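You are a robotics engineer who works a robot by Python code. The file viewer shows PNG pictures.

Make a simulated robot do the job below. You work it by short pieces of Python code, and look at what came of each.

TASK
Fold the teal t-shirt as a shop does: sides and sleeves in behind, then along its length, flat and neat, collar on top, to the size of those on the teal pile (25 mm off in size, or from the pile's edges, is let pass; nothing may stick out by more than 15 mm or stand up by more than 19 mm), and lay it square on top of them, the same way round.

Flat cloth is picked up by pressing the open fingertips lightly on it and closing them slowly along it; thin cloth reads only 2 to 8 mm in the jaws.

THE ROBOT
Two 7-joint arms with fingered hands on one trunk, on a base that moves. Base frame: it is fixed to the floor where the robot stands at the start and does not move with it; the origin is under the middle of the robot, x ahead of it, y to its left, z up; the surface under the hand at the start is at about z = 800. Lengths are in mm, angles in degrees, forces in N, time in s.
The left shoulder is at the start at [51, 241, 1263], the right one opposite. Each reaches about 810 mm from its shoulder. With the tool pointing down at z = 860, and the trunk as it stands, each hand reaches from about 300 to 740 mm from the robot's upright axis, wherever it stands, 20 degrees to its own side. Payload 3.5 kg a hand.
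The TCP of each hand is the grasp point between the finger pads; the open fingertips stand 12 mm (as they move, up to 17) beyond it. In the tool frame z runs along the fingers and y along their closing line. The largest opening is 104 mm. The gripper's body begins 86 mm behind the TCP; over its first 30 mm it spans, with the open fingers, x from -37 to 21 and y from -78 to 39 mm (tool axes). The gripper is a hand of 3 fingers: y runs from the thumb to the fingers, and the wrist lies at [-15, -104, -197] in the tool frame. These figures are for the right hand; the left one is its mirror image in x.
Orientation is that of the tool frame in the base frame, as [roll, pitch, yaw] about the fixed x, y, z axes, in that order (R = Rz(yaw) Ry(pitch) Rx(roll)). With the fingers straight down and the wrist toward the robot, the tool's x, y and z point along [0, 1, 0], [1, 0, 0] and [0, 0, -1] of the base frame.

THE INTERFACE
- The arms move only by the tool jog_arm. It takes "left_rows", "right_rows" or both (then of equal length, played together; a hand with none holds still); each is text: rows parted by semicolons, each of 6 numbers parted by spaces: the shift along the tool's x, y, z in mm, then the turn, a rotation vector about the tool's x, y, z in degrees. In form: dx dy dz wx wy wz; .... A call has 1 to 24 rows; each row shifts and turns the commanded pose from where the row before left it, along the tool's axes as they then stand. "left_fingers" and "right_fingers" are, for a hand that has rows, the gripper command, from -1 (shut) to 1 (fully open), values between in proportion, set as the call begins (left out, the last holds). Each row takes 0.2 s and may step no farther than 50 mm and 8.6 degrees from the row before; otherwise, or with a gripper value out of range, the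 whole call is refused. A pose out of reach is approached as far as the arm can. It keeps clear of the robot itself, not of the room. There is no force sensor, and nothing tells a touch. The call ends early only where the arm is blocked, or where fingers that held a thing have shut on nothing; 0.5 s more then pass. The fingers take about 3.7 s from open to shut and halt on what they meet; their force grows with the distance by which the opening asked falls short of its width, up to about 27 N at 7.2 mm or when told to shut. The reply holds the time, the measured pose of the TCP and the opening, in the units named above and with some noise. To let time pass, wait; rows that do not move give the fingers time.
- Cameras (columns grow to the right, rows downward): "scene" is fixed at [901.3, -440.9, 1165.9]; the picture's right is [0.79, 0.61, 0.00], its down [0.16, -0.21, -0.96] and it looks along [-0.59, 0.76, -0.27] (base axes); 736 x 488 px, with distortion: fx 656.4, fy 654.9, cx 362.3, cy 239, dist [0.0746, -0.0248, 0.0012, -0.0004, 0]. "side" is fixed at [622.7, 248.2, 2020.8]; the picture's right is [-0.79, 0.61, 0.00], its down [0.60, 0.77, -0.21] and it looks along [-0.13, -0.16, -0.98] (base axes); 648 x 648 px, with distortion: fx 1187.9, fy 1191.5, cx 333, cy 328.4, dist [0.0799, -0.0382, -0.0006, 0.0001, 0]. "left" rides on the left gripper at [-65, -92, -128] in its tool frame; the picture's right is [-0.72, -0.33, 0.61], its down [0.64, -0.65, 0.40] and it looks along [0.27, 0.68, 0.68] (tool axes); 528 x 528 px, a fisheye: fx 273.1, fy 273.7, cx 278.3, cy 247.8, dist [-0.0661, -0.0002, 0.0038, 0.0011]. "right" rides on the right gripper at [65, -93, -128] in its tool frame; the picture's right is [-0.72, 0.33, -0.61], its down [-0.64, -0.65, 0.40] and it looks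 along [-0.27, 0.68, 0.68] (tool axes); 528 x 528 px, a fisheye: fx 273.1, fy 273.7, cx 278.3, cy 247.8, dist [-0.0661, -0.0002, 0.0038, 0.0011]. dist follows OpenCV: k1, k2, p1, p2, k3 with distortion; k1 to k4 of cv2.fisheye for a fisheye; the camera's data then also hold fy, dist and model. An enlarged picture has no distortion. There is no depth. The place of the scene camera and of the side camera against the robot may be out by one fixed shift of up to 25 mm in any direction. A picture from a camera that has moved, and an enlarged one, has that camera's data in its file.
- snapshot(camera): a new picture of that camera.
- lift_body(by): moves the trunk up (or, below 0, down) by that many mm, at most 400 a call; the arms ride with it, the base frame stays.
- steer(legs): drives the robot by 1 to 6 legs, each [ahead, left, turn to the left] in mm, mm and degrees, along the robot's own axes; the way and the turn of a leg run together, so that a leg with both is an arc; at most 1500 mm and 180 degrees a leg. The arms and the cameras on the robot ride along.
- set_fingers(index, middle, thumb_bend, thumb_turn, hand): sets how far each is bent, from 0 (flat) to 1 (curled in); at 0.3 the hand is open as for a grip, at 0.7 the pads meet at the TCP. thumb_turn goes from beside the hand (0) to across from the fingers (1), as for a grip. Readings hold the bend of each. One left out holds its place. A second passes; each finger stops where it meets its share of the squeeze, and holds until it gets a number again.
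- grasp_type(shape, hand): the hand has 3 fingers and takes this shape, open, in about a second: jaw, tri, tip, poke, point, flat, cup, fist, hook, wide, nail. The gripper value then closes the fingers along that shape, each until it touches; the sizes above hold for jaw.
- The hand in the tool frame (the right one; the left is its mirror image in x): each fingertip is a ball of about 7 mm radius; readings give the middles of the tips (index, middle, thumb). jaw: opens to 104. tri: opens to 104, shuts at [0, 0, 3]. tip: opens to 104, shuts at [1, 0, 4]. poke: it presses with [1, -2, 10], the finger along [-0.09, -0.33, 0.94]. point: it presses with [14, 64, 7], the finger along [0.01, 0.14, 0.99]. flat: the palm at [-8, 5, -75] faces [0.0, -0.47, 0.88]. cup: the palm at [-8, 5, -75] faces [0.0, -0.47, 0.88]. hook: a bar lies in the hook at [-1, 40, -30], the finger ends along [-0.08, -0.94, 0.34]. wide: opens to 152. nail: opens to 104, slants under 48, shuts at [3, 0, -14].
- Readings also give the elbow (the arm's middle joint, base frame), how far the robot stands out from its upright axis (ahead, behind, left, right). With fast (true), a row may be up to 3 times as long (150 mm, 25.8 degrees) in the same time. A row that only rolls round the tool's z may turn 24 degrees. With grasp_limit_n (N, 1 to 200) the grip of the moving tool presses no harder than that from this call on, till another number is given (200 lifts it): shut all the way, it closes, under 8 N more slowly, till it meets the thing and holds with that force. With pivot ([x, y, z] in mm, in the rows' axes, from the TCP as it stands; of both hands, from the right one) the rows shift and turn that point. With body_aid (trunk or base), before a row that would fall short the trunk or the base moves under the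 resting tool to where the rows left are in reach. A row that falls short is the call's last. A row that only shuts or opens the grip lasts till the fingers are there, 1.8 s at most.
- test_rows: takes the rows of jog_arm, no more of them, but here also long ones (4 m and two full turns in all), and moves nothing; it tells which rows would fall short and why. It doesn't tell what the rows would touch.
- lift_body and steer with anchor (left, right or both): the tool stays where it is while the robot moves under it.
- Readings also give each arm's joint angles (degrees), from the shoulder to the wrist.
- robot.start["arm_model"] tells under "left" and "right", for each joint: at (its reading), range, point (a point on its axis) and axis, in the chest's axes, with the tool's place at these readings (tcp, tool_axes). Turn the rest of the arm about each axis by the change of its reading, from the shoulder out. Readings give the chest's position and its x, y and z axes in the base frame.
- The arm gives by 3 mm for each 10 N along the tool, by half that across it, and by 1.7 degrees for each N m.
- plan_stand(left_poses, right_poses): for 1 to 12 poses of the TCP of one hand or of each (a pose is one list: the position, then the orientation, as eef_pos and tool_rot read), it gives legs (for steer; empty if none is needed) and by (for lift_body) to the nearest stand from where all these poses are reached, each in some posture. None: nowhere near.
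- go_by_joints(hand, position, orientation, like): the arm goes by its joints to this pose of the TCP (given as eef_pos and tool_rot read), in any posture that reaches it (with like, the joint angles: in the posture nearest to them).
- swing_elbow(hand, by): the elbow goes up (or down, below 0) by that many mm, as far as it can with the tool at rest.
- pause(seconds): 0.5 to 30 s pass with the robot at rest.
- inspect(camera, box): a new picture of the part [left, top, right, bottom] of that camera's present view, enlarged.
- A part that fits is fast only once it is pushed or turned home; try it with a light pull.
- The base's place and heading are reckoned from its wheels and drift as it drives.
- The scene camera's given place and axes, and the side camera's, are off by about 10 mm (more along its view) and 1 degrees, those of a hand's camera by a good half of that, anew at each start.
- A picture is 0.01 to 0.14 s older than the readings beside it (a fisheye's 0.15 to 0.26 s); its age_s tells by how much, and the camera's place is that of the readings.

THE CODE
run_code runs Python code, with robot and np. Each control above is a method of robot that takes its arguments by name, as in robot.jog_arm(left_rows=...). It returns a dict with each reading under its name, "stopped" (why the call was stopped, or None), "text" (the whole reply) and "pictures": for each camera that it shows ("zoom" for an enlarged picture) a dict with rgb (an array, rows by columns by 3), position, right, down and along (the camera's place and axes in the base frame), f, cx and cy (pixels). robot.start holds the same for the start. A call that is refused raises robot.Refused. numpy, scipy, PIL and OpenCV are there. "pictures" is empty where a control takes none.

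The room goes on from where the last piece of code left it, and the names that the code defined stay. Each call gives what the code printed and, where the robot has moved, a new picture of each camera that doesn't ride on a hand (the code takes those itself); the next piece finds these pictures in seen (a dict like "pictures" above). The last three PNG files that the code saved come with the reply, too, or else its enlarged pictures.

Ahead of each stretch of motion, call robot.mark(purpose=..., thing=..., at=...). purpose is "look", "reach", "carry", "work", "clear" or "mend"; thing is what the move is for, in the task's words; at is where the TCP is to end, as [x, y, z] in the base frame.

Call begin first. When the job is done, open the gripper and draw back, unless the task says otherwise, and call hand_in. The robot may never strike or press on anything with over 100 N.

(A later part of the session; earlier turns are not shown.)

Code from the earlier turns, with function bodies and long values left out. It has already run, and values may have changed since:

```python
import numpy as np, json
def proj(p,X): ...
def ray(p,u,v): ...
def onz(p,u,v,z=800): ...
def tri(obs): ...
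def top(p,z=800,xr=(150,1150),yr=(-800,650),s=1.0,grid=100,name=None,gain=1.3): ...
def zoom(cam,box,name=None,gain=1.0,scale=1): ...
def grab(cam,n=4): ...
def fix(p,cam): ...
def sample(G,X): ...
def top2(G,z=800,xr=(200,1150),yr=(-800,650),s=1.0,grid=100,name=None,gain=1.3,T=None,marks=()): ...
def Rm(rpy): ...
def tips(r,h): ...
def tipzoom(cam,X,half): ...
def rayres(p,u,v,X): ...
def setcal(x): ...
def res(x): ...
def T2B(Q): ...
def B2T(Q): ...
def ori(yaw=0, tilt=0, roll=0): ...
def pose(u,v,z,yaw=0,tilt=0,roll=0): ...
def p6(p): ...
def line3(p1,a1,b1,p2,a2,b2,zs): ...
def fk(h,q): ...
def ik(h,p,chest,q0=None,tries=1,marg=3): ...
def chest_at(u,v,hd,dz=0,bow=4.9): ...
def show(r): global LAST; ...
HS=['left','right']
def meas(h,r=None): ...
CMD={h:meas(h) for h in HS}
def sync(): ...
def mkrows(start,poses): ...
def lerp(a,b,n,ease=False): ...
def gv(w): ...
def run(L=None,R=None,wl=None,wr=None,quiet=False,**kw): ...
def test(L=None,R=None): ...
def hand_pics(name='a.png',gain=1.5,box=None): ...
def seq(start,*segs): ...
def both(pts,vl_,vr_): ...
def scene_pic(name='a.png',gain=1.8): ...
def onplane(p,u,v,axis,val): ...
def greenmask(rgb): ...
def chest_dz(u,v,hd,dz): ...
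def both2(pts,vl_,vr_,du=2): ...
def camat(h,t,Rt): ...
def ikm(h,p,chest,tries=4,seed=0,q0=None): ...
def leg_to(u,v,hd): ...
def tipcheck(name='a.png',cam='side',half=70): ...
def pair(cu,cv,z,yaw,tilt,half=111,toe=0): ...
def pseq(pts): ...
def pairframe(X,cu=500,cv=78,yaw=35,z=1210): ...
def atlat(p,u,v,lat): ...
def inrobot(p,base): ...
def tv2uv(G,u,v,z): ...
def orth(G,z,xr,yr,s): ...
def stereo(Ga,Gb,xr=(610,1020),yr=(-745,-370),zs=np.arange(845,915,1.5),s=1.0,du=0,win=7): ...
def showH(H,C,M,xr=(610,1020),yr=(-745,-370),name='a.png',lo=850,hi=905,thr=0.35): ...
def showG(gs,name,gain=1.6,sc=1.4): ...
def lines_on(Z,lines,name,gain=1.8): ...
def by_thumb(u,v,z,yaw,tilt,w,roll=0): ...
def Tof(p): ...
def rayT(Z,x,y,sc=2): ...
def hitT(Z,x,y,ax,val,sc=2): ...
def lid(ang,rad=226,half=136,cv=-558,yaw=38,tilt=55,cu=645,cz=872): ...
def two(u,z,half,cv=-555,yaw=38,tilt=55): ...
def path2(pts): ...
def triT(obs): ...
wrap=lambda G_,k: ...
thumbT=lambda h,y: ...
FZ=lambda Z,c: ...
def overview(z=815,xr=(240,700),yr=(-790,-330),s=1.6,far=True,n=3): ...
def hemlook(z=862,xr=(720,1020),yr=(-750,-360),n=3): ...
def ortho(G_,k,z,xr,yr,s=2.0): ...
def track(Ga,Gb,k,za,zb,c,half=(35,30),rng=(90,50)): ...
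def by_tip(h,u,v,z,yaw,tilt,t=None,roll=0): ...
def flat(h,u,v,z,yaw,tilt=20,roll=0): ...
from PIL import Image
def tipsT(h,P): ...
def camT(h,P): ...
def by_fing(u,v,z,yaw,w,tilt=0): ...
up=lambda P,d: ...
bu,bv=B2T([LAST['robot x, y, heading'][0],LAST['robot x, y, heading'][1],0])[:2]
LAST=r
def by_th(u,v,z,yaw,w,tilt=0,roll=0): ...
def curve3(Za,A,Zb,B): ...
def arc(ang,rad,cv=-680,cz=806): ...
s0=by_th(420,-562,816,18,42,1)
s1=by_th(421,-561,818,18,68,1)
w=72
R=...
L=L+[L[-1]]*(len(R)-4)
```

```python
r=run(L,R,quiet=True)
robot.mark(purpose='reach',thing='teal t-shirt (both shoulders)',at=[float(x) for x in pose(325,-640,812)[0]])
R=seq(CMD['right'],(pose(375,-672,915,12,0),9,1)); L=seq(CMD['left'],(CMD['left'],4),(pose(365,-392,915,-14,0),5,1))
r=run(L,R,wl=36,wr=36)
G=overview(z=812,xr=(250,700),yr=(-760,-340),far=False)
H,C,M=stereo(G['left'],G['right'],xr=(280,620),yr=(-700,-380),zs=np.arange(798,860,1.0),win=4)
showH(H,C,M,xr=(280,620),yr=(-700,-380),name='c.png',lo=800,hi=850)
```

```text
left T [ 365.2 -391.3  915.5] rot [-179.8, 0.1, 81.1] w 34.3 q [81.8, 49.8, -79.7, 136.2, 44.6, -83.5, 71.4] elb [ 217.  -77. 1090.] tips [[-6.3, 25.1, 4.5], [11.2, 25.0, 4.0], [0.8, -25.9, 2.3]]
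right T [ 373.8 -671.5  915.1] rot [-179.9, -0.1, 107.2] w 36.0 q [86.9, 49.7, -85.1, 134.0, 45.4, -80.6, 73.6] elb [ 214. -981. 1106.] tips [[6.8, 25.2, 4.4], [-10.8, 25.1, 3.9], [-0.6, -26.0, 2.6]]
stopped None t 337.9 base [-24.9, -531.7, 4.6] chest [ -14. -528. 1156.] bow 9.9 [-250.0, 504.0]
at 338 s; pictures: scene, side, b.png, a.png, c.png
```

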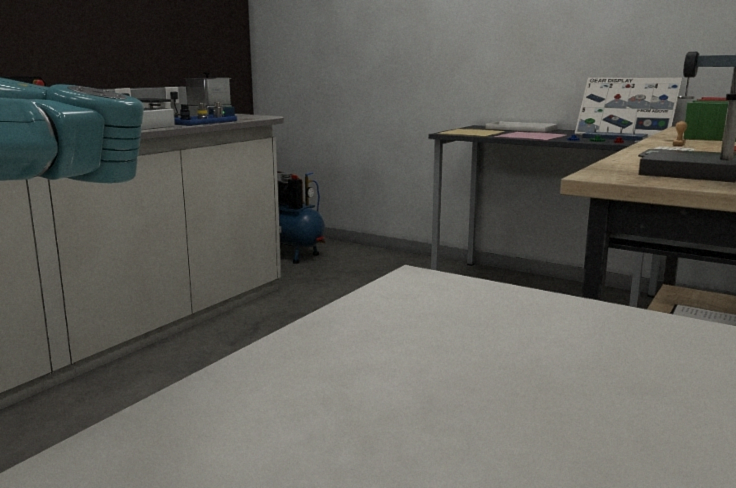

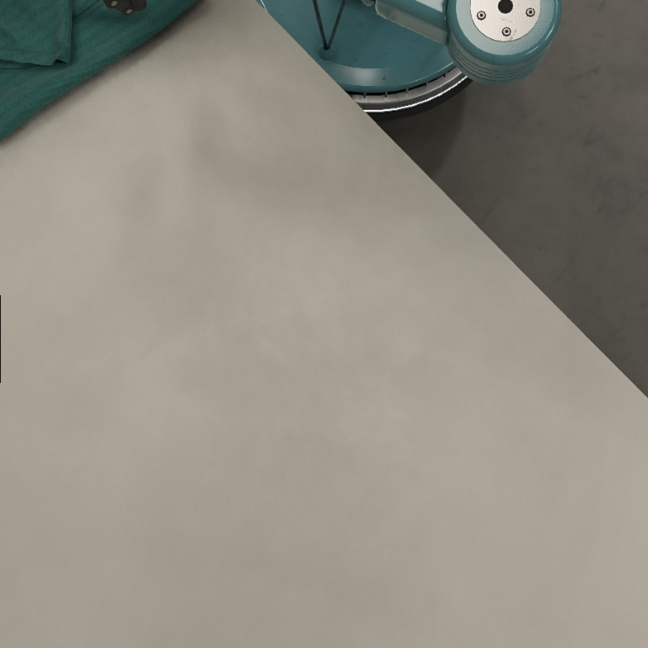

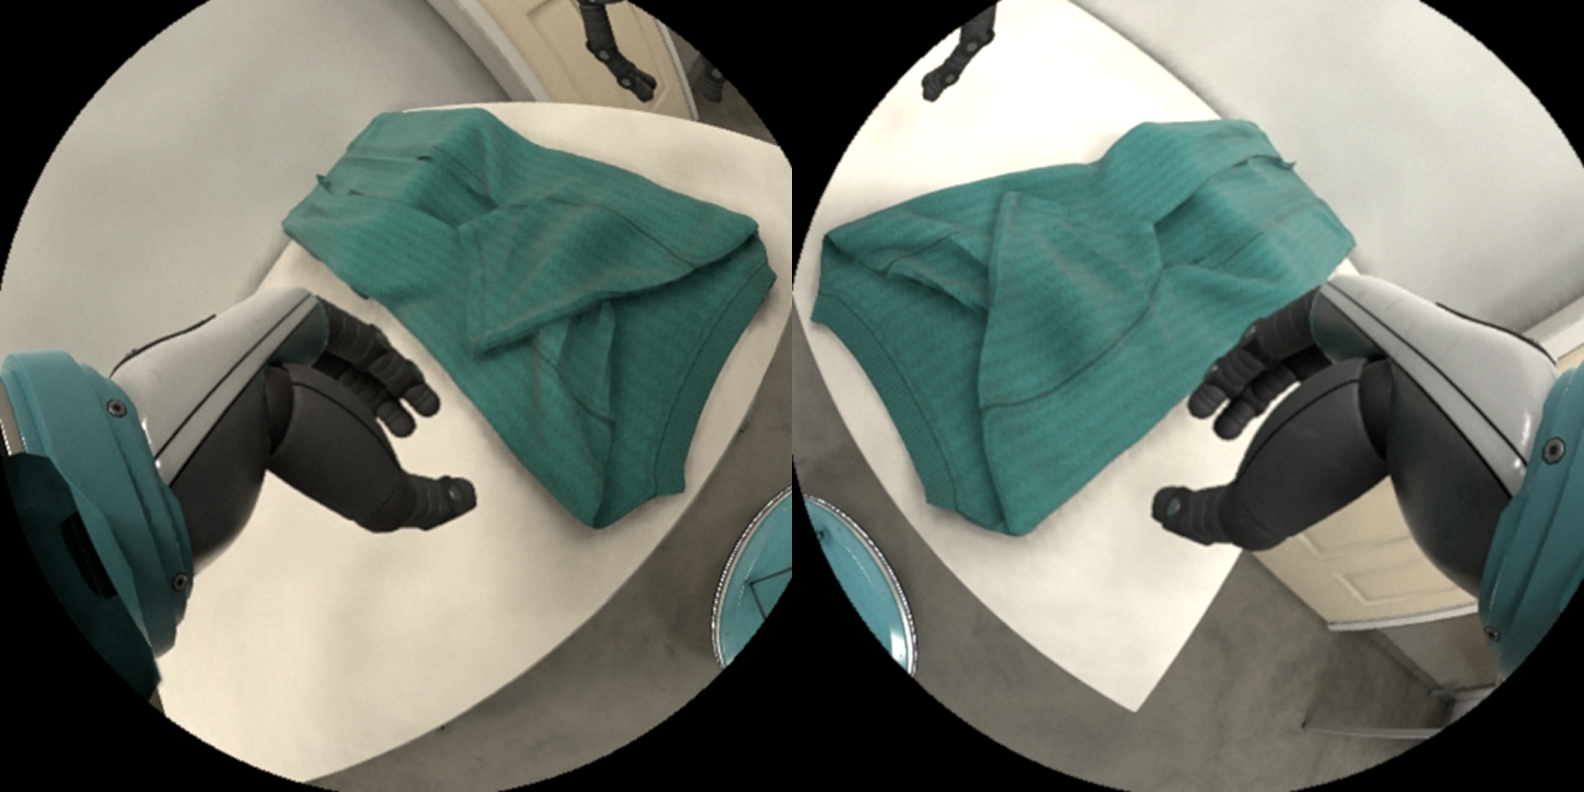

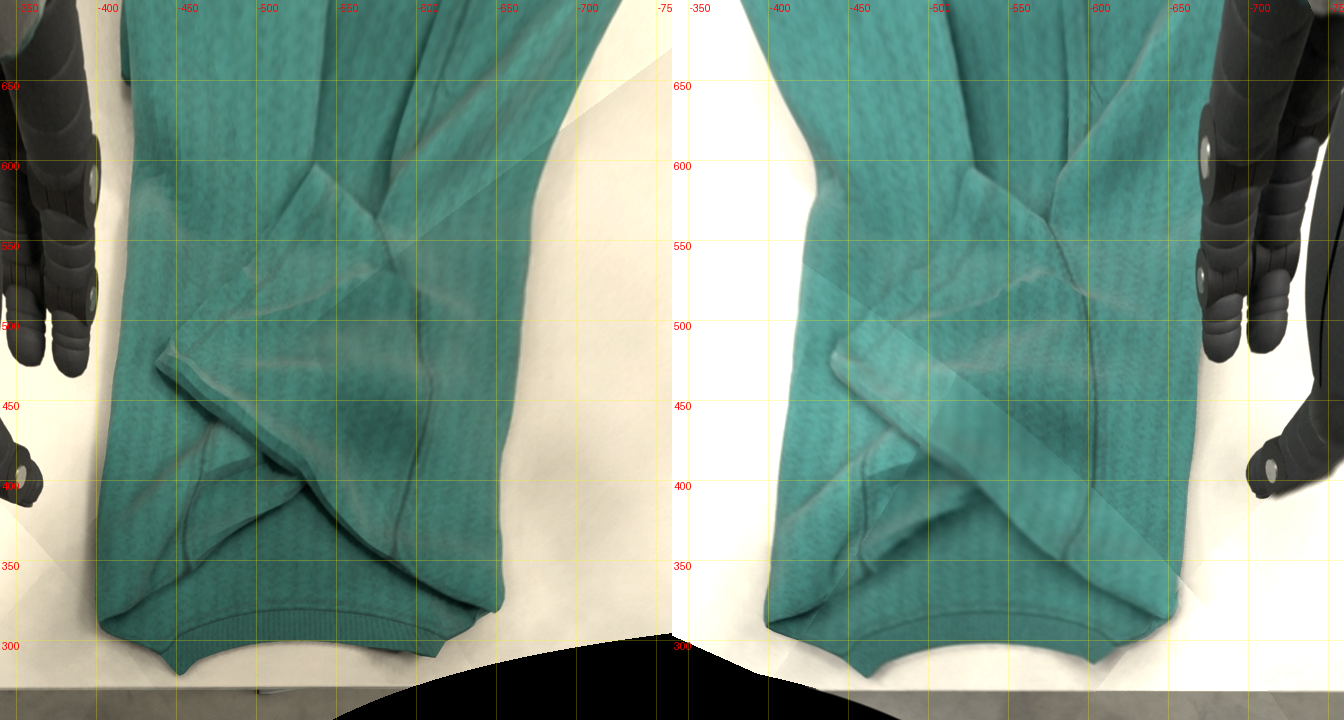

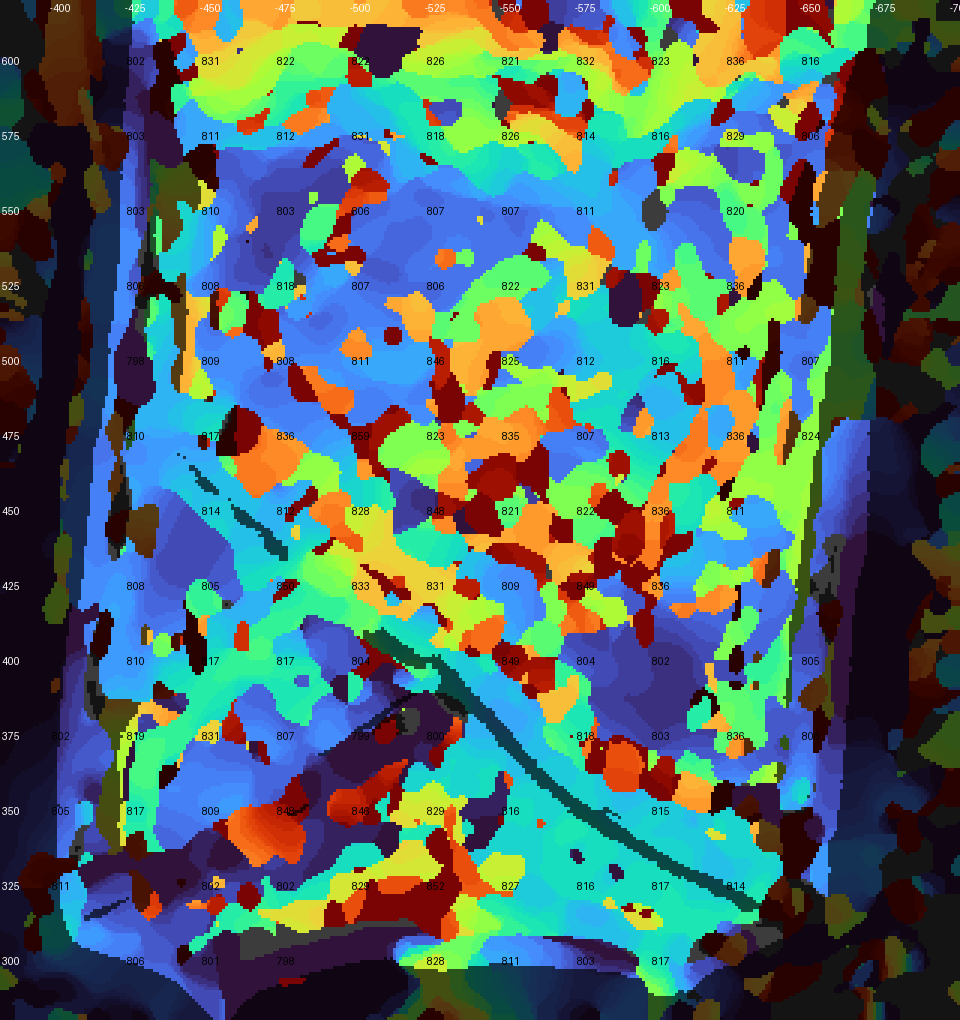

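```python
ZL=zoom('left',[365,285,465,385],'a.png',2.0,2)
ZR=zoom('right',[80,290,180,390],'b.png',1.8,2)
ZLr=zoom('left',[455,120,528,210],None,2.0,2); ZRl=zoom('right',[0,130,80,230],None,1.8,2)
im=lambda Z,g: Image.fromarray(np.clip(Z['rgb']*g,0,255).astype(np.uint8))
o=Image.new('RGB',(2112,1056)); o.paste(im(ZRl,1.8).resize((1056,1056),Image.LANCZOS),(0,0)); o.paste(im(ZLr,2.0).resize((1056,1056),Image.LANCZOS),(1056,0)); o.save('c.png')
```

```text
at 338 s; pictures: a.png, b.png
```

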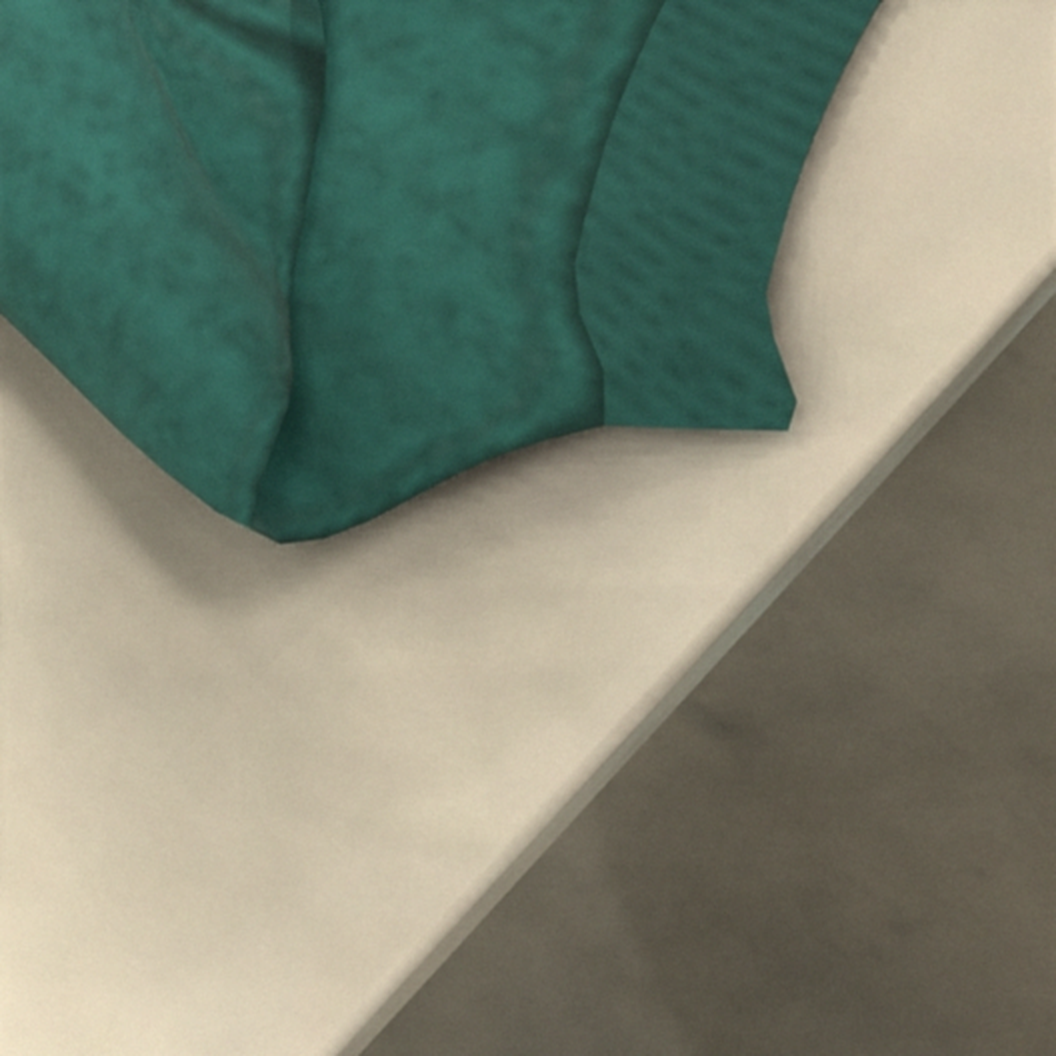

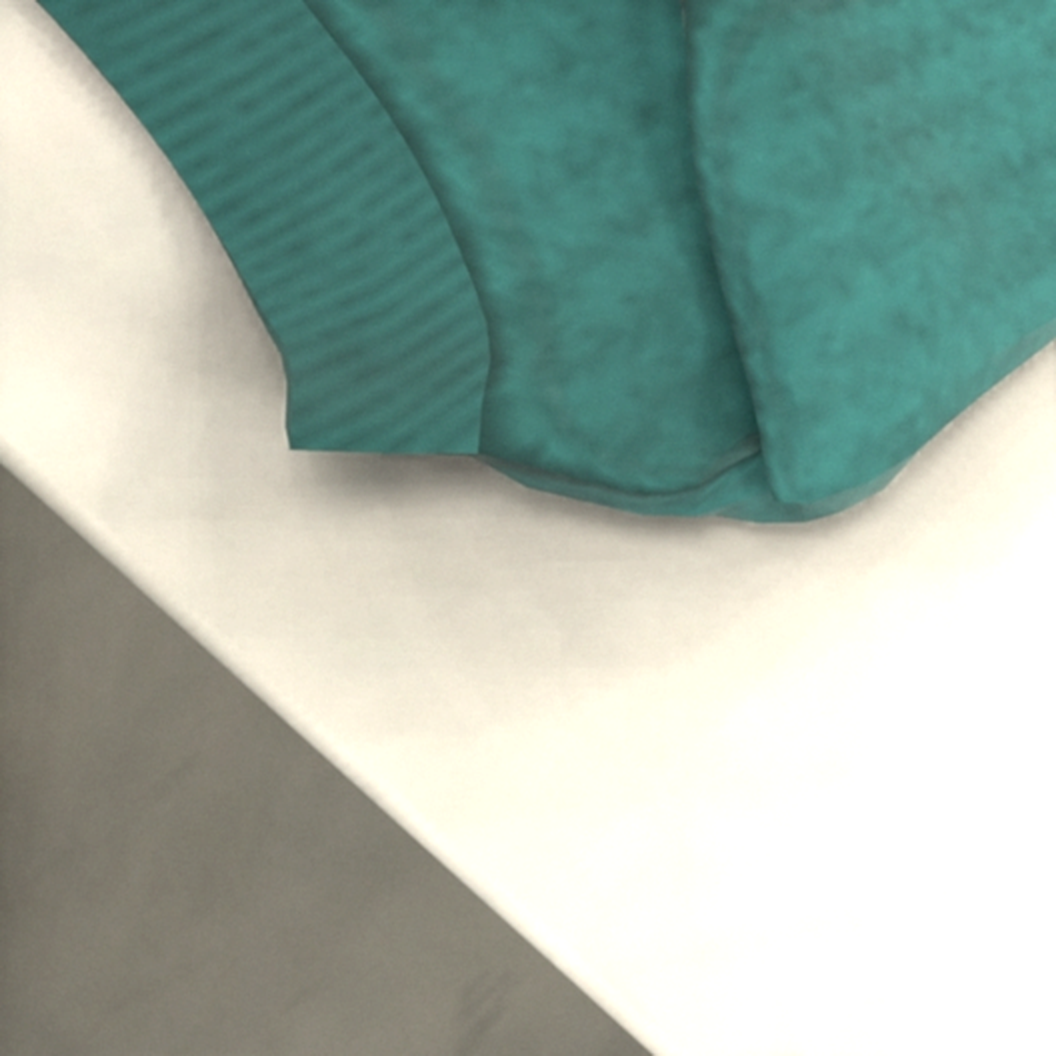

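```python
ch=chest_dz(bu,bv,-0.6,-110)
for tilt in [10,25,35,45]:
    print(tilt,ikm('left',by_th(282,-404,811,-14,44,tilt),ch,tries=2),ikm('right',by_th(288,-648,811,14,44,tilt),ch,tries=2))
pl=by_th(284,-404,811.5,-14,44,35); pr=by_th(290,-648,811.5,14,44,35)
L=seq(CMD['left'],(up(pl,40),6),(pl,2)); R=seq(CMD['right'],(up(pr,40),6),(pr,2))
test(L,R); print(camT('left',pl),camT('right',pr))
print(LAST['text'][-1500:])
```

```text
10 (np.float64(0.0), array([ 34,  45, -66, 142,  -1, -84,  64]), array([119, -95, 945])) (np.float64(0.0), array([ 37,  43, -67, 140,   1, -84,  63]), array([ 121, -956,  944]))
25 (np.float64(0.0), array([ 21,  48, -65, 143, -27, -73,  68]), array([ 65, -83, 935])) (np.float64(0.0), array([ 24,  46, -67, 142, -25, -73,  67]), array([  69, -968,  933]))
35 (np.float64(0.0), array([ 12,  49, -65, 141, -46, -65,  75]), array([ 33, -79, 933])) (np.float64(0.0), array([ 16,  47, -66, 139, -44, -65,  74]), array([  37, -972,  929]))
45 (np.float64(0.0), array([ 10,  50, -69, 136, -66, -62,  88]), array([ 24, -75, 936])) (np.float64(0.0), array([ 12,  48, -70, 135, -63, -61,  87]), array([  23, -976,  931]))
left hand would fall short: row 2, 3, 4, 5, 6 (row 2: joint 4 at its end (1 is at the shoulder); short by 6.0 mm and 3.0 degrees; another posture of the arm reaches the last pose; with body_aid the robot looks for a place from which the rows are in reach)
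right hand would fall short: row 3, 4, 5, 6 (row 3: joint 4 at its end (1 is at the shoulder); short by 13.0 mm and 5.0 degrees; another posture of the arm reaches the last pose; with body_aid the robot looks for a place from which the rows are in reach)
left fingertips at the last pose, as now bent (base frame): [[363.0, -388.0, 843.0], [366.0, -371.0, 843.0], [322.0, -376.0, 815.0]]
right fingertips at the last pose, as now bent (base frame): [[387.0, -599.0, 842.0], [393.0, -615.0, 842.0], [349.0, -619.0, 814.0]]
[ 146. -437.  883.] [ 152. -615.  883.]
clock: 337.9
left_eef_pos: [399.0, -356.8, 915.5]
left_tool_rot: [-179.8, 0.1, 81.1]
left_gripper_width: 34.3
left_shape: jaw
left_bend: [0.56, 0.56, 0.57, 1.0]
left_fingertips: [[-6.3, 25.1, 4.5], [11.2, 25.0, 4.0], [0.8, -25.9, 2.3]]
left_joint angles: [81.8, 49.8, -79.7, 136.2, 44.6, -83.5, 71.4]
left_elbow: [223.0, -57.0, 1090.0]
right_eef_pos: [432.8, -635.1, 915.1]
right_tool_rot: [-179.9, -0.1, 107.2]
right_gripper_width: 36.0
right_shape: jaw
right_bend: [0.56, 0.56, 0.56, 1.0]
right_fingertips: [[6.8, 25.2, 4.4], [-10.8, 25.1, 3.9], [-0.6, -26.0, 2.6]]
right_joint angles: [86.9, 49.7, -85.1, 134.0, 45.4, -80.6, 73.6]
right_elbow: [302.0, -958.0, 1106.0]
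left joints allow a turn about the tool's z of: [230.0, -90.0]
right joints allow a turn about the tool's z of: [100.0, -230.0]
trunk travel left (down, up): [-250.0, 504.0]
robot x, y, heading: [-24.9, -531.7, 4.6]
stands out: [520.0, 240.0, 520.0, 520.0]
chest position: [34.1, -526.8, 1155.9]
chest axes: [[0.982, 0.0806, -0.1711], [-0.0818, 0.9966, -0.0001], [0.1705, 0.0141, 0.9853]]
at 338 s; pictures: scene, side
```

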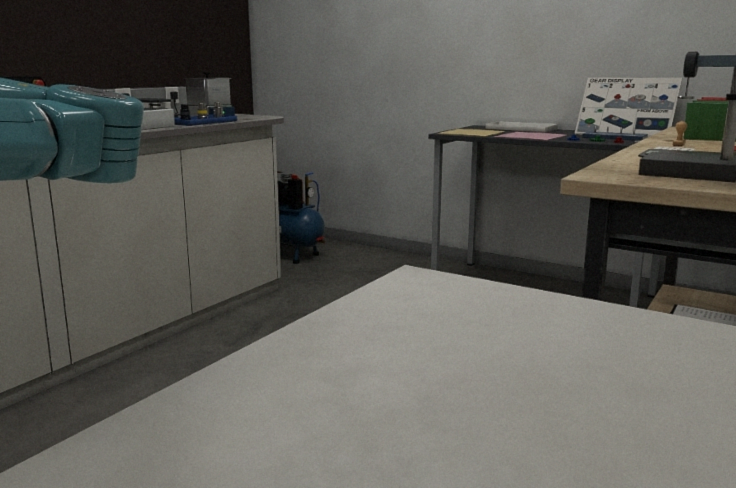

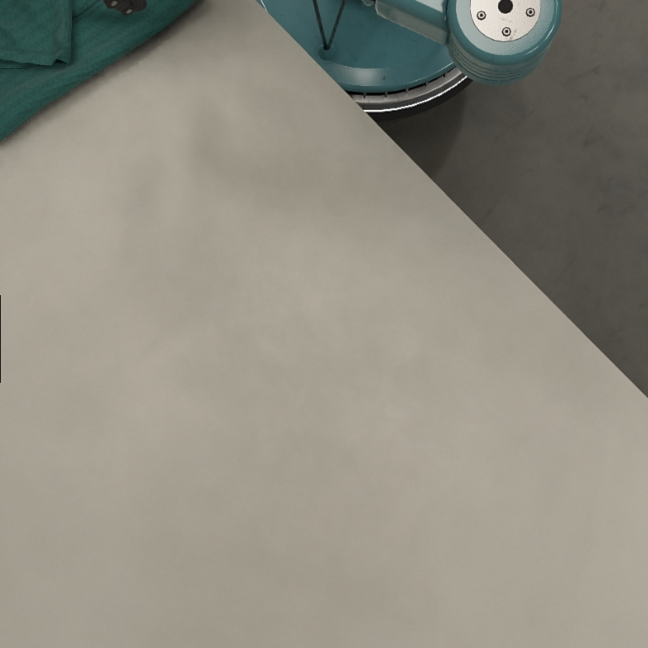

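```python
r=robot.steer(legs=[[-45,0,0]]); LAST=r; sync(); show(r)
pl=by_th(284,-404,812,-14,44,35); pr=by_th(290,-648,812,14,44,35)
L=seq(CMD['left'],(up(pl,35),6),(pl,2)); R=seq(CMD['right'],(up(pr,35),6),(pr,2))
test(L,R)
```

```text
left T [ 319.8 -391.1  916.2] rot [-179.9, 0.0, 81.0] w 34.3 q [81.8, 49.8, -79.6, 136.2, 44.6, -83.5, 71.3] elb [ 172.  -77. 1091.] tips [[-6.3, 25.1, 4.5], [11.2, 25.0, 4.0], [0.8, -25.9, 2.3]]
right T [ 328.9 -671.2  915.3] rot [-179.9, 0.0, 107.3] w 36.0 q [87.0, 49.5, -85.1, 133.8, 45.5, -80.6, 73.5] elb [ 170. -981. 1107.] tips [[6.8, 25.2, 4.4], [-10.8, 25.1, 3.9], [-0.6, -26.0, 2.6]]
stopped None t 339.1 base [-70.4, -537.2, 4.8] chest [ -59. -528. 1156.] bow 9.8 [-250.0, 504.0]
left hand would fall short: row 4 (row 4: joint 4 at its end (1 is at the shoulder); short by 4.0 mm and 3.0 degrees; another posture of the arm reaches the last pose; with body_aid the robot looks for a place from which the rows are in reach)
left fingertips at the last pose, as now bent (base frame): [[364.0, -389.0, 843.0], [366.0, -373.0, 843.0], [323.0, -377.0, 814.0]]
right fingertips at the last pose, as now bent (base frame): [[388.0, -598.0, 842.0], [394.0, -615.0, 842.0], [350.0, -618.0, 814.0]]
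at 339 s; pictures: scene, side
```

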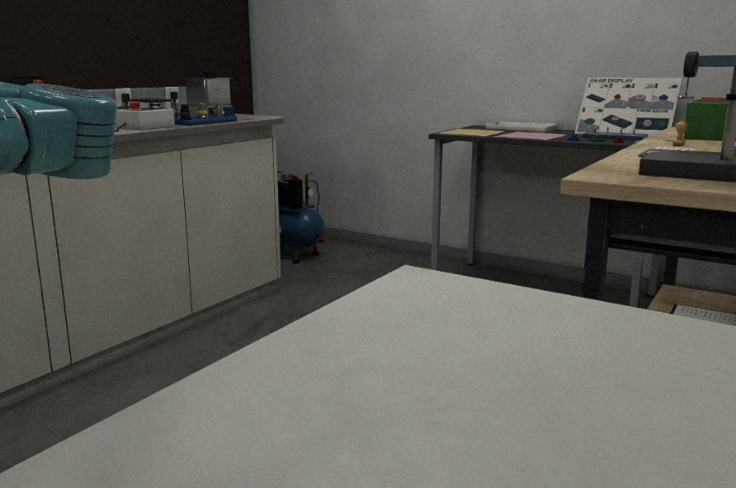

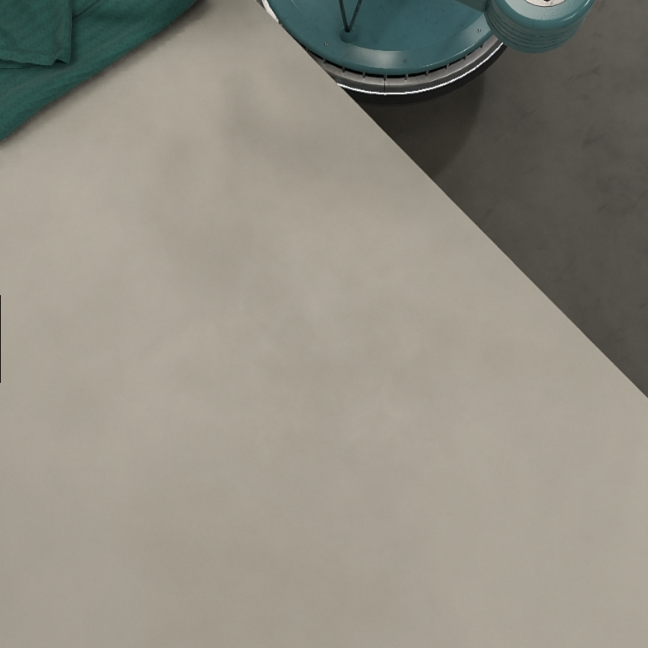

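```python
GT={k:grab(k,3) for k in HS}
ZLt=zoom('left',[320,225,440,345],None); ZRt=zoom('right',[110,230,230,350],None)
L=seq(CMD['left'],(pose(322,-402,860,-14,10),3),(up(pl,12),4),(pl,1)); R=seq(CMD['right'],(pose(326,-652,860,14,10),3),(up(pr,12),4),(pr,1))
t_=robot.test_rows(left_rows=mkrows(CMD['left'],L),right_rows=mkrows(CMD['right'],R))['text']; print(t_[:300])
if t_.startswith('every'):
    r=run(L,R,wl=44,wr=44)
    ps=hand_pics('c.png',1.6)
    ZL=zoom('left',[240,230,380,370],'a.png',2.0,2)
    ZR=zoom('right',[176,230,316,370],'b.png',1.9,2)
```

```text
every row is in reach
left fingertips at the last pose, as now bent (base frame): [[364.0, -390.0, 842.0], [366.0, -373.0, 842.0], [323.0, -377.0, 814.0]]
right fingertips at the last pose, as now bent (base frame): [[389.0, -599.0, 842.0], [394.0, -615.0, 842.0], [351.0, -619.0, 814.0]]
left T [ 306.7 -409.3  831.9] rot [145.0, -0.1, 81.2] w 41.5 q [52.4, 50.6, -97.9, 135.4, -36.7, -75.7, 93.2] elb [106. -74. 992.] tips [[-6.1, 28.6, 3.1], [11.4, 29.8, 3.4], [0.0, -29.7, 2.9]]
right T [ 312.6 -642.6  831.2] rot [145.3, 0.2, 109.0] w 42.7 q [57.8, 48.4, -102.1, 133.9, -34.2, -76.6, 95.1] elb [ 118. -977. 1000.] tips [[5.7, 29.0, 3.8], [-11.2, 29.5, 4.0], [0.7, -30.5, 3.7]]
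stopped None t 341.7 base [-70.6, -537.2, 4.8] chest [ -58. -528. 1156.] bow 9.9 [-250.0, 504.0]
at 342 s; pictures: scene, side, c.png, a.png, b.png
```

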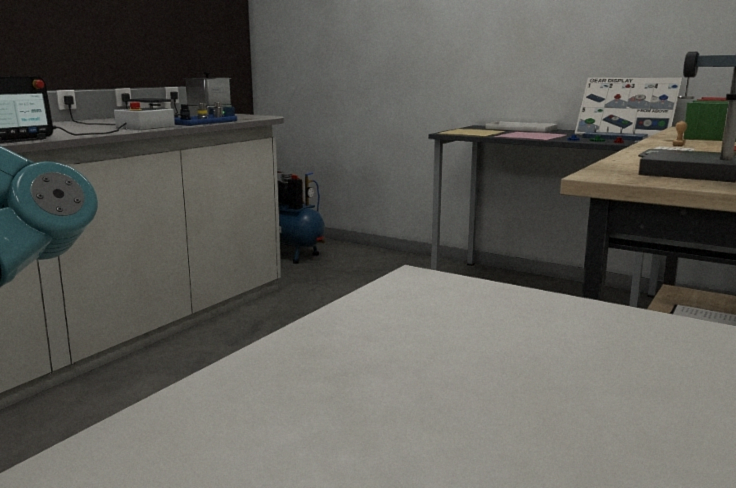

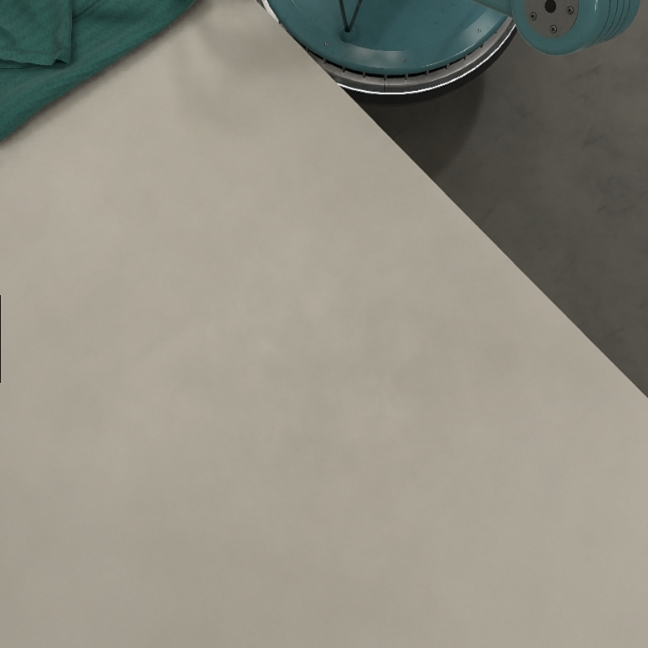

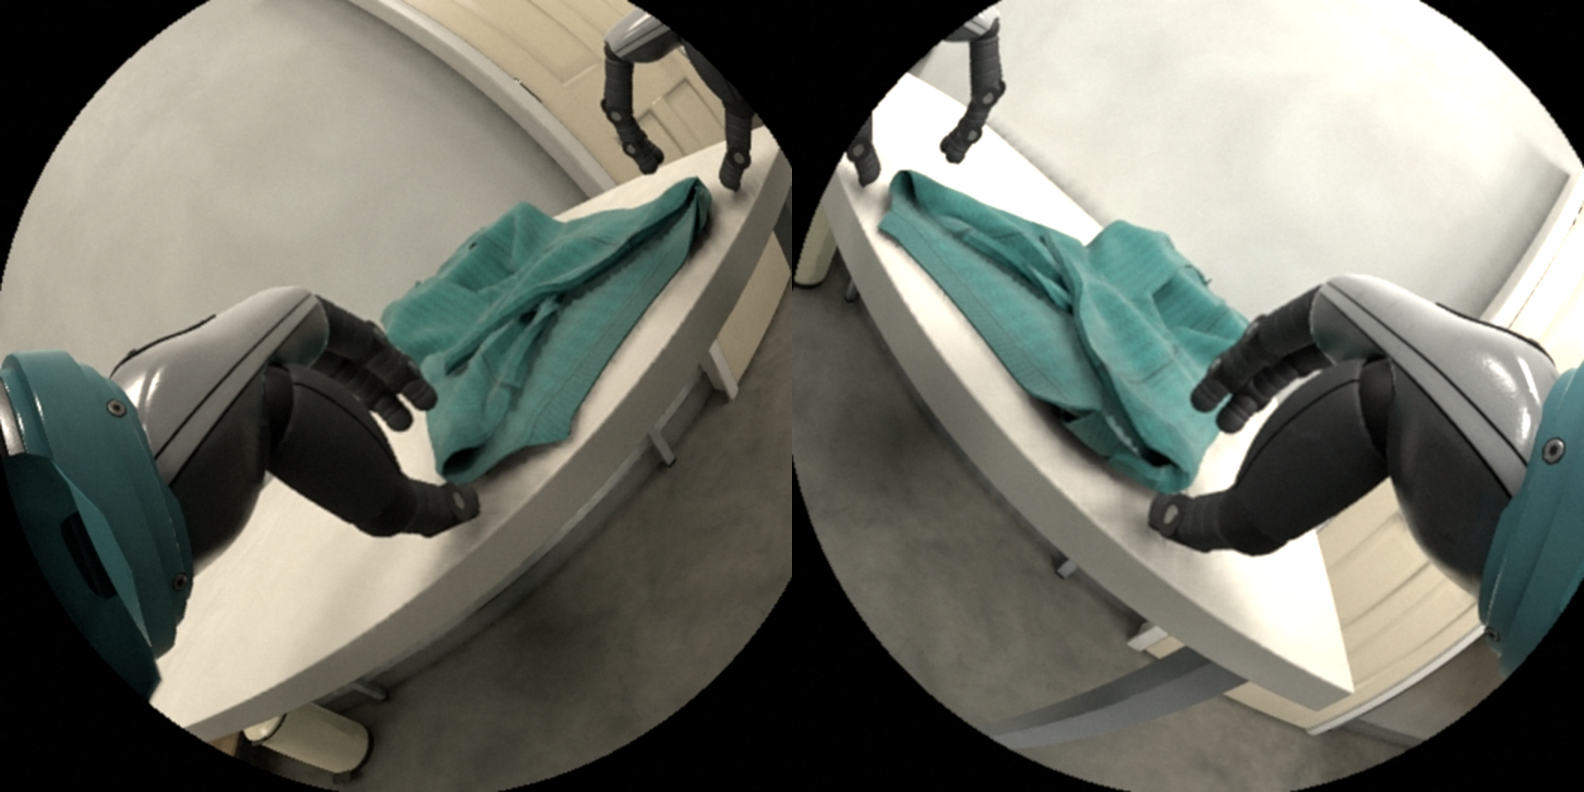

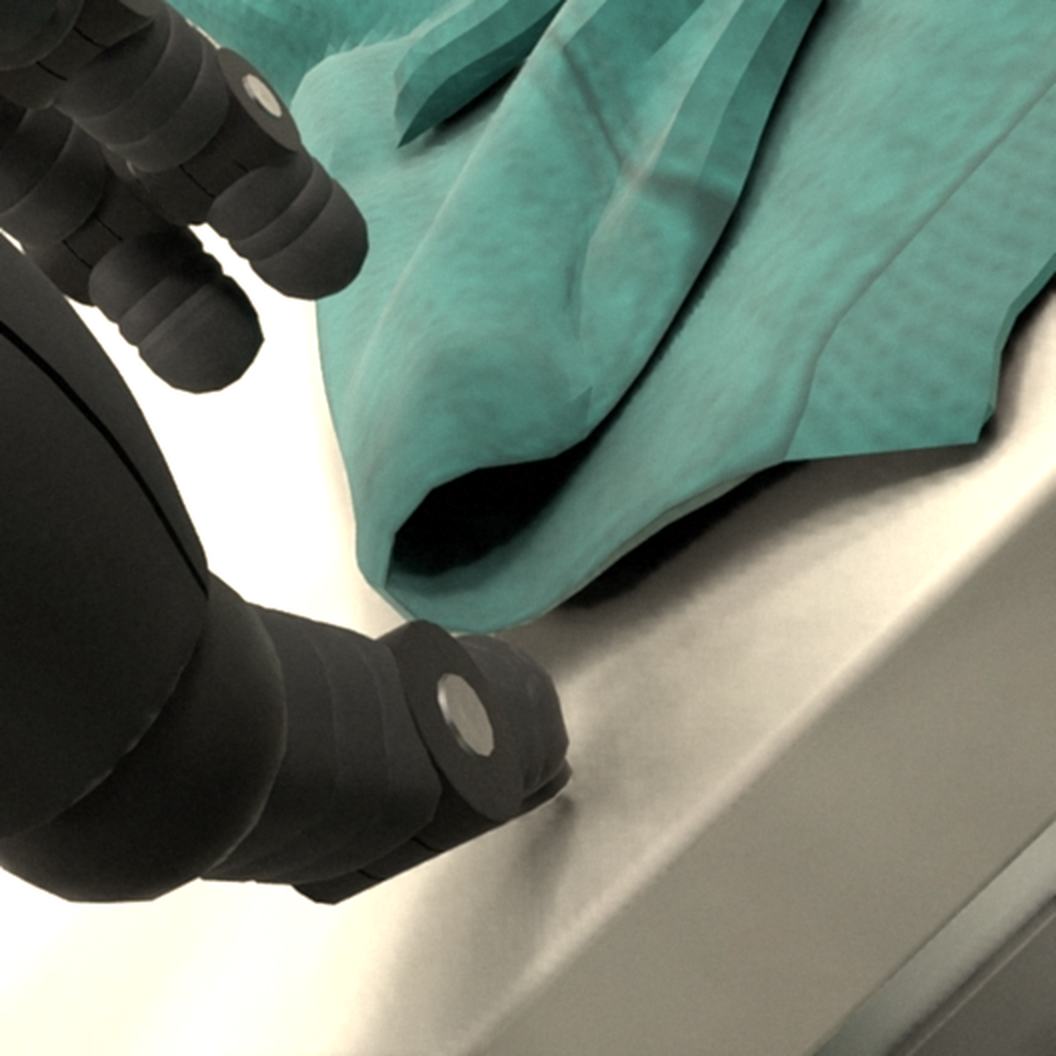

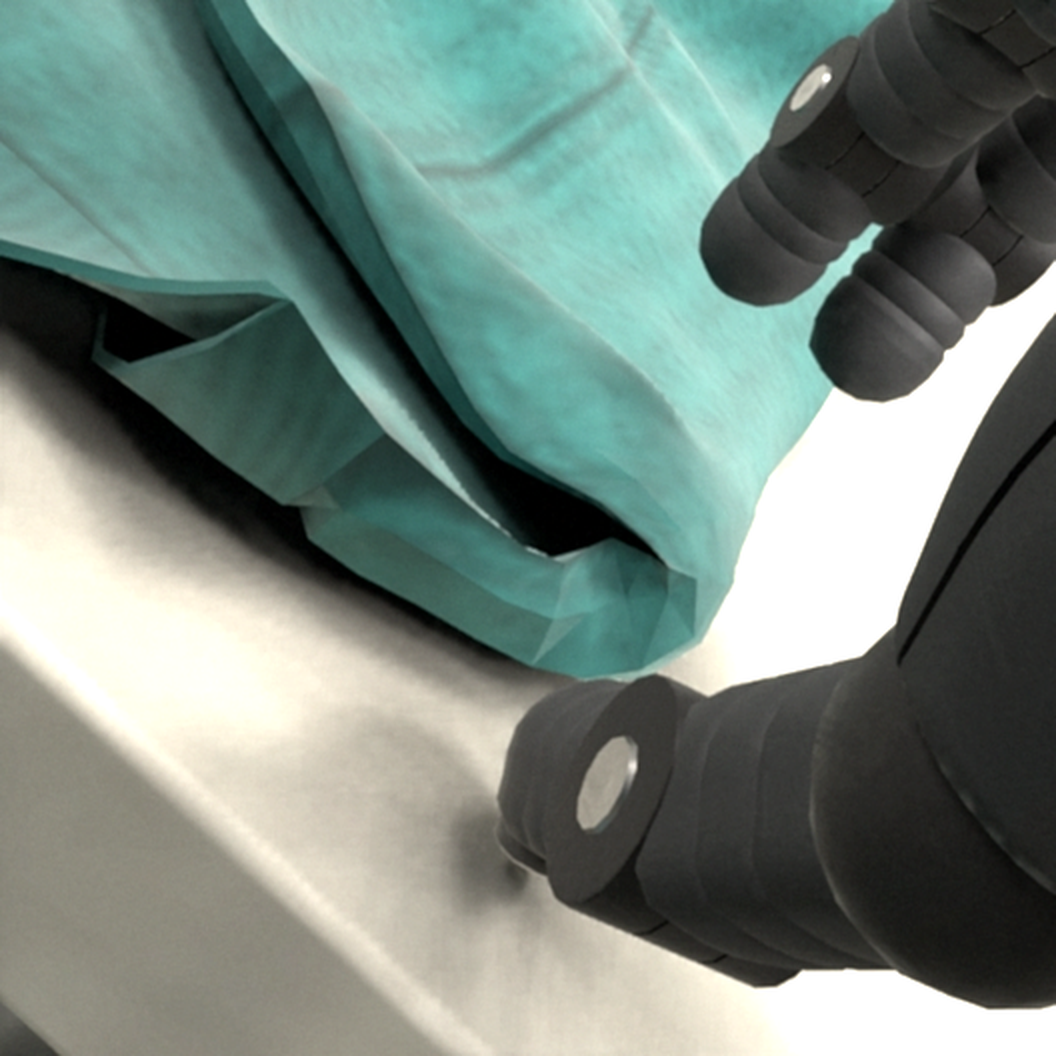

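```python
show(LAST)
G0=overview(z=812,xr=(240,700),yr=(-790,-330),s=1.6,far=True,n=3)
```

```text
left T [ 306.7 -409.3  831.9] rot [145.0, -0.1, 81.2] w 41.5 q [52.4, 50.6, -97.9, 135.4, -36.7, -75.7, 93.2] elb [106. -74. 992.] tips [[-6.1, 28.6, 3.1], [11.4, 29.8, 3.4], [0.0, -29.7, 2.9]]
right T [ 312.6 -642.6  831.2] rot [145.3, 0.2, 109.0] w 42.7 q [57.8, 48.4, -102.1, 133.9, -34.2, -76.6, 95.1] elb [ 118. -977. 1000.] tips [[5.7, 29.0, 3.8], [-11.2, 29.5, 4.0], [0.7, -30.5, 3.7]]
stopped None t 341.7 base [-70.6, -537.2, 4.8] chest [ -58. -528. 1156.] bow 9.9 [-250.0, 504.0]
at 342 s; pictures: b.png, a.png, c.png
```

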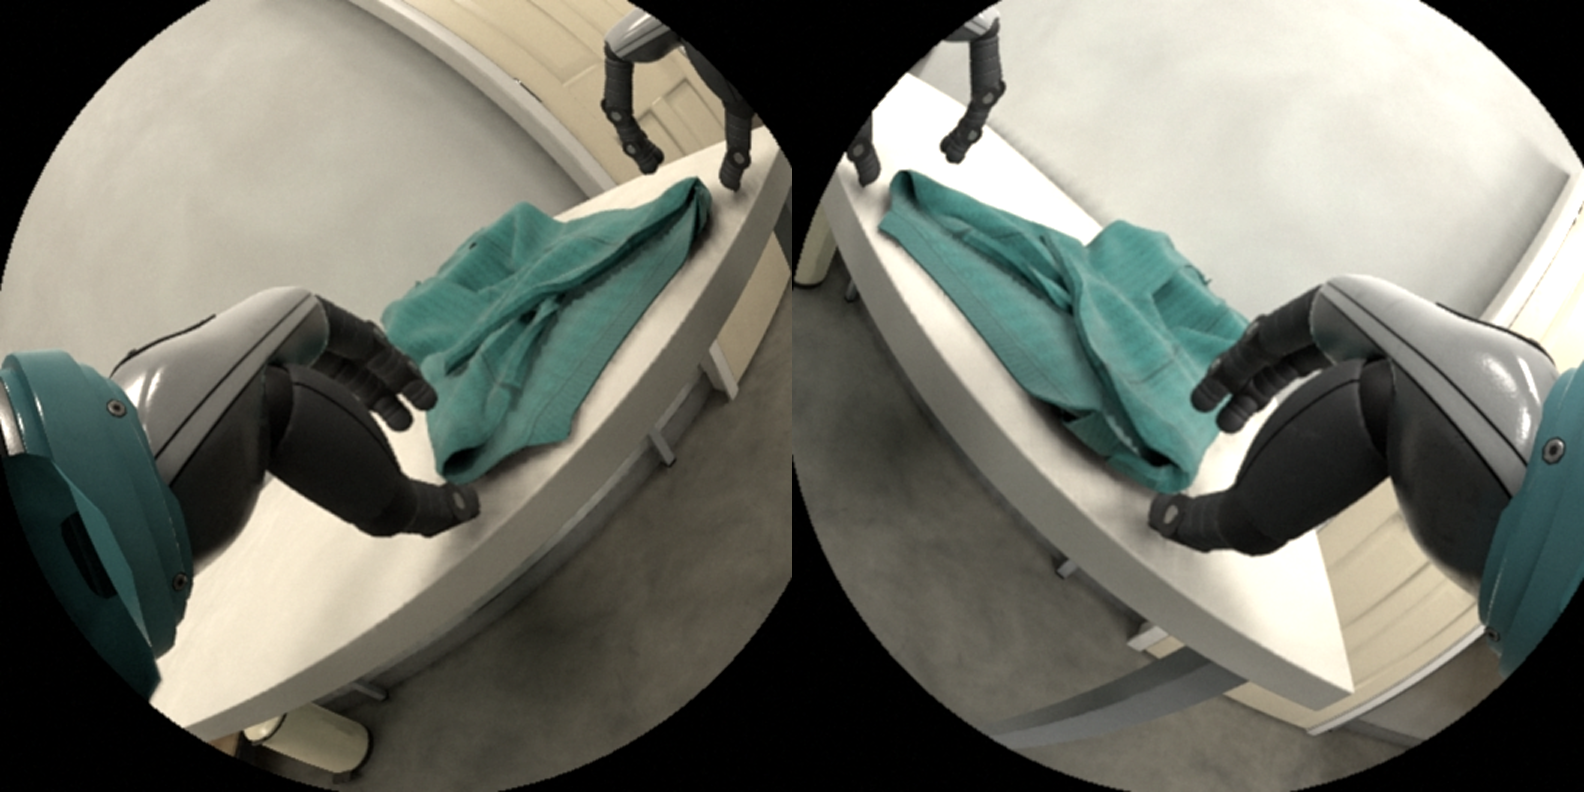

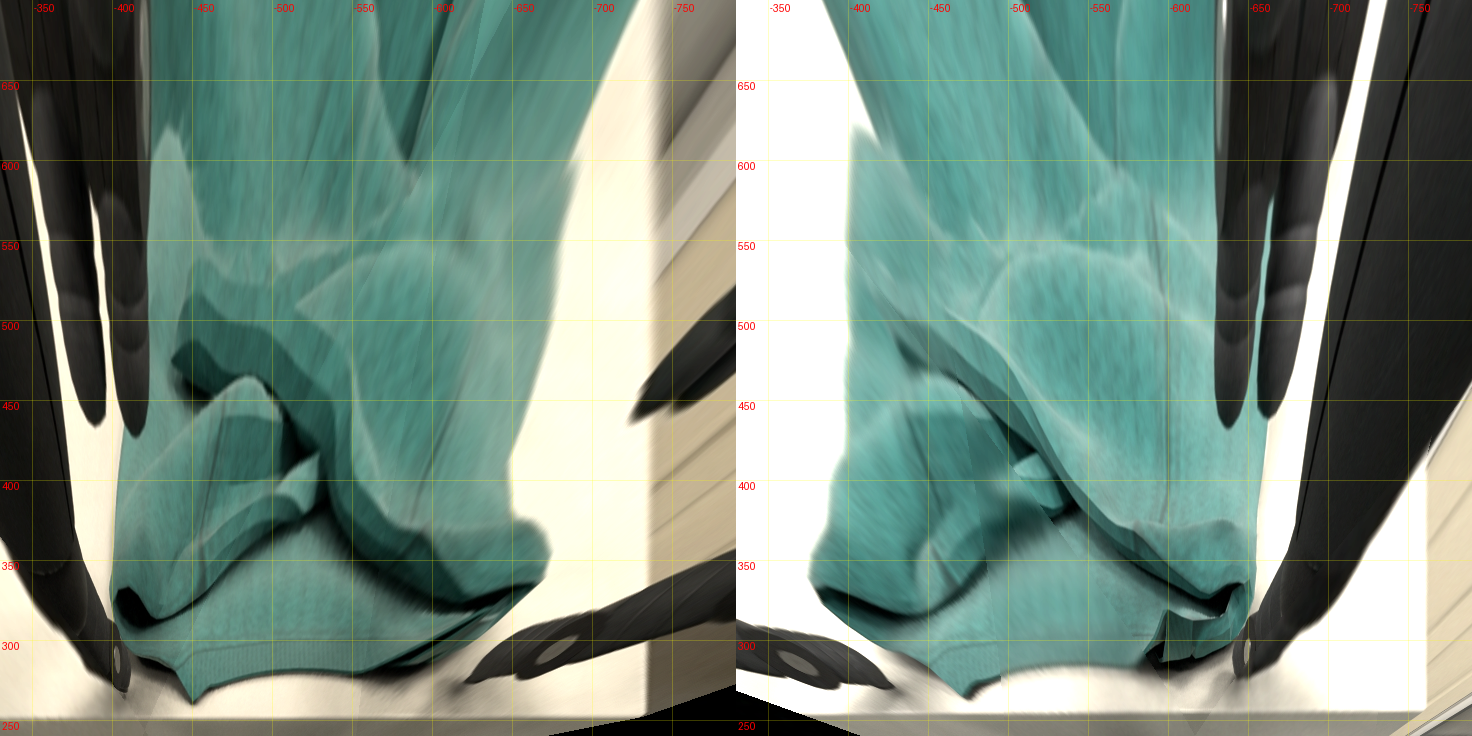

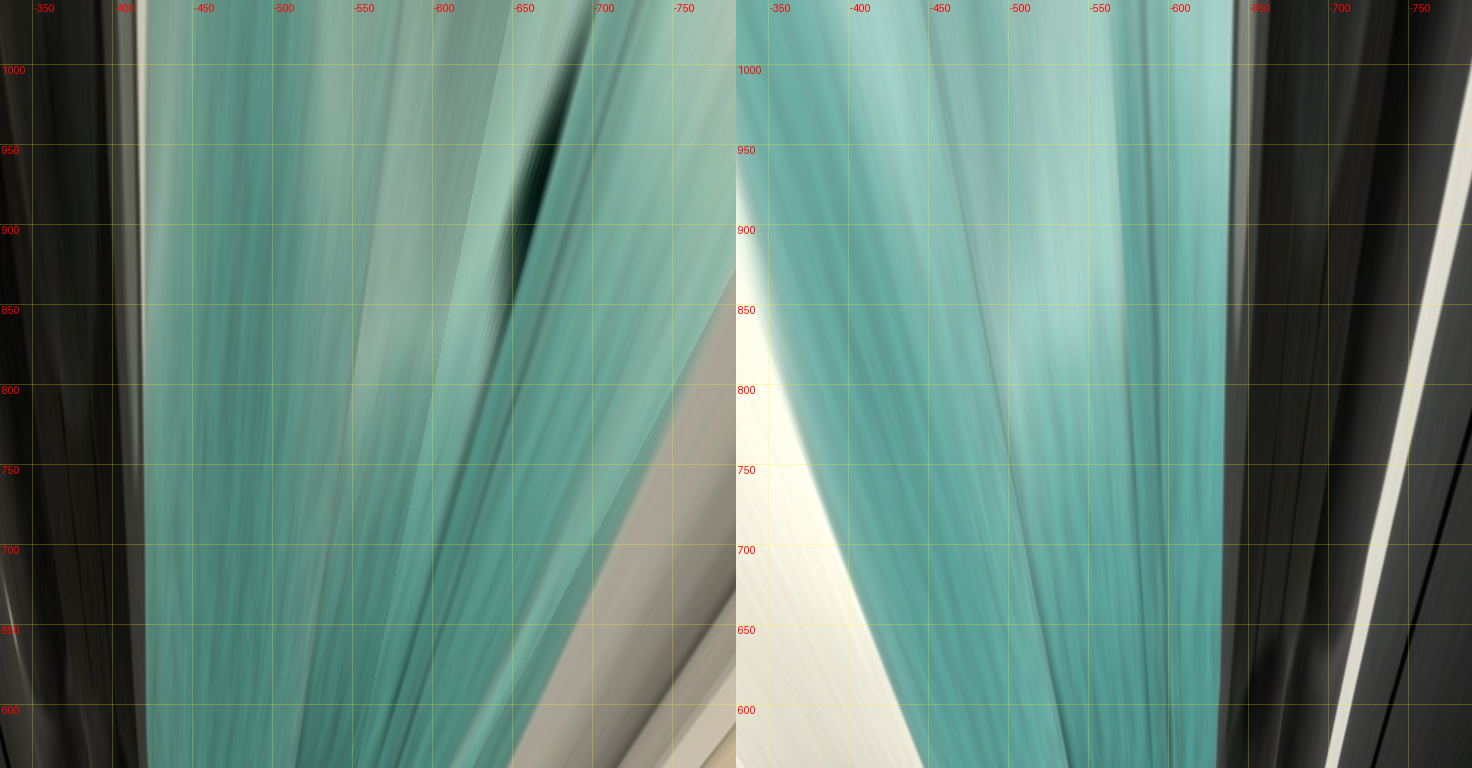

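```python
ZL=zoom('left',(250,230,410,390),'a.png',gain=1.7,scale=2)
ZR=zoom('right',(150,230,310,390),'b.png',gain=1.7,scale=2)
print(ZL['rgb'].shape)
print(tipsT('left',CMD['left']),tipsT('right',CMD['right']))
print(camT('left',CMD['left']),camT('right',CMD['right']))
```

```text
(528, 528, 3)
[[ 329. -421.  845.]
 [ 334. -405.  846.]
 [ 284. -404.  812.]] [[ 336. -631.  845.]
 [ 340. -647.  845.]
 [ 289. -647.  811.]]
[ 146. -437.  883.] [ 152. -615.  883.]
at 342 s; pictures: a.png, b.png
```

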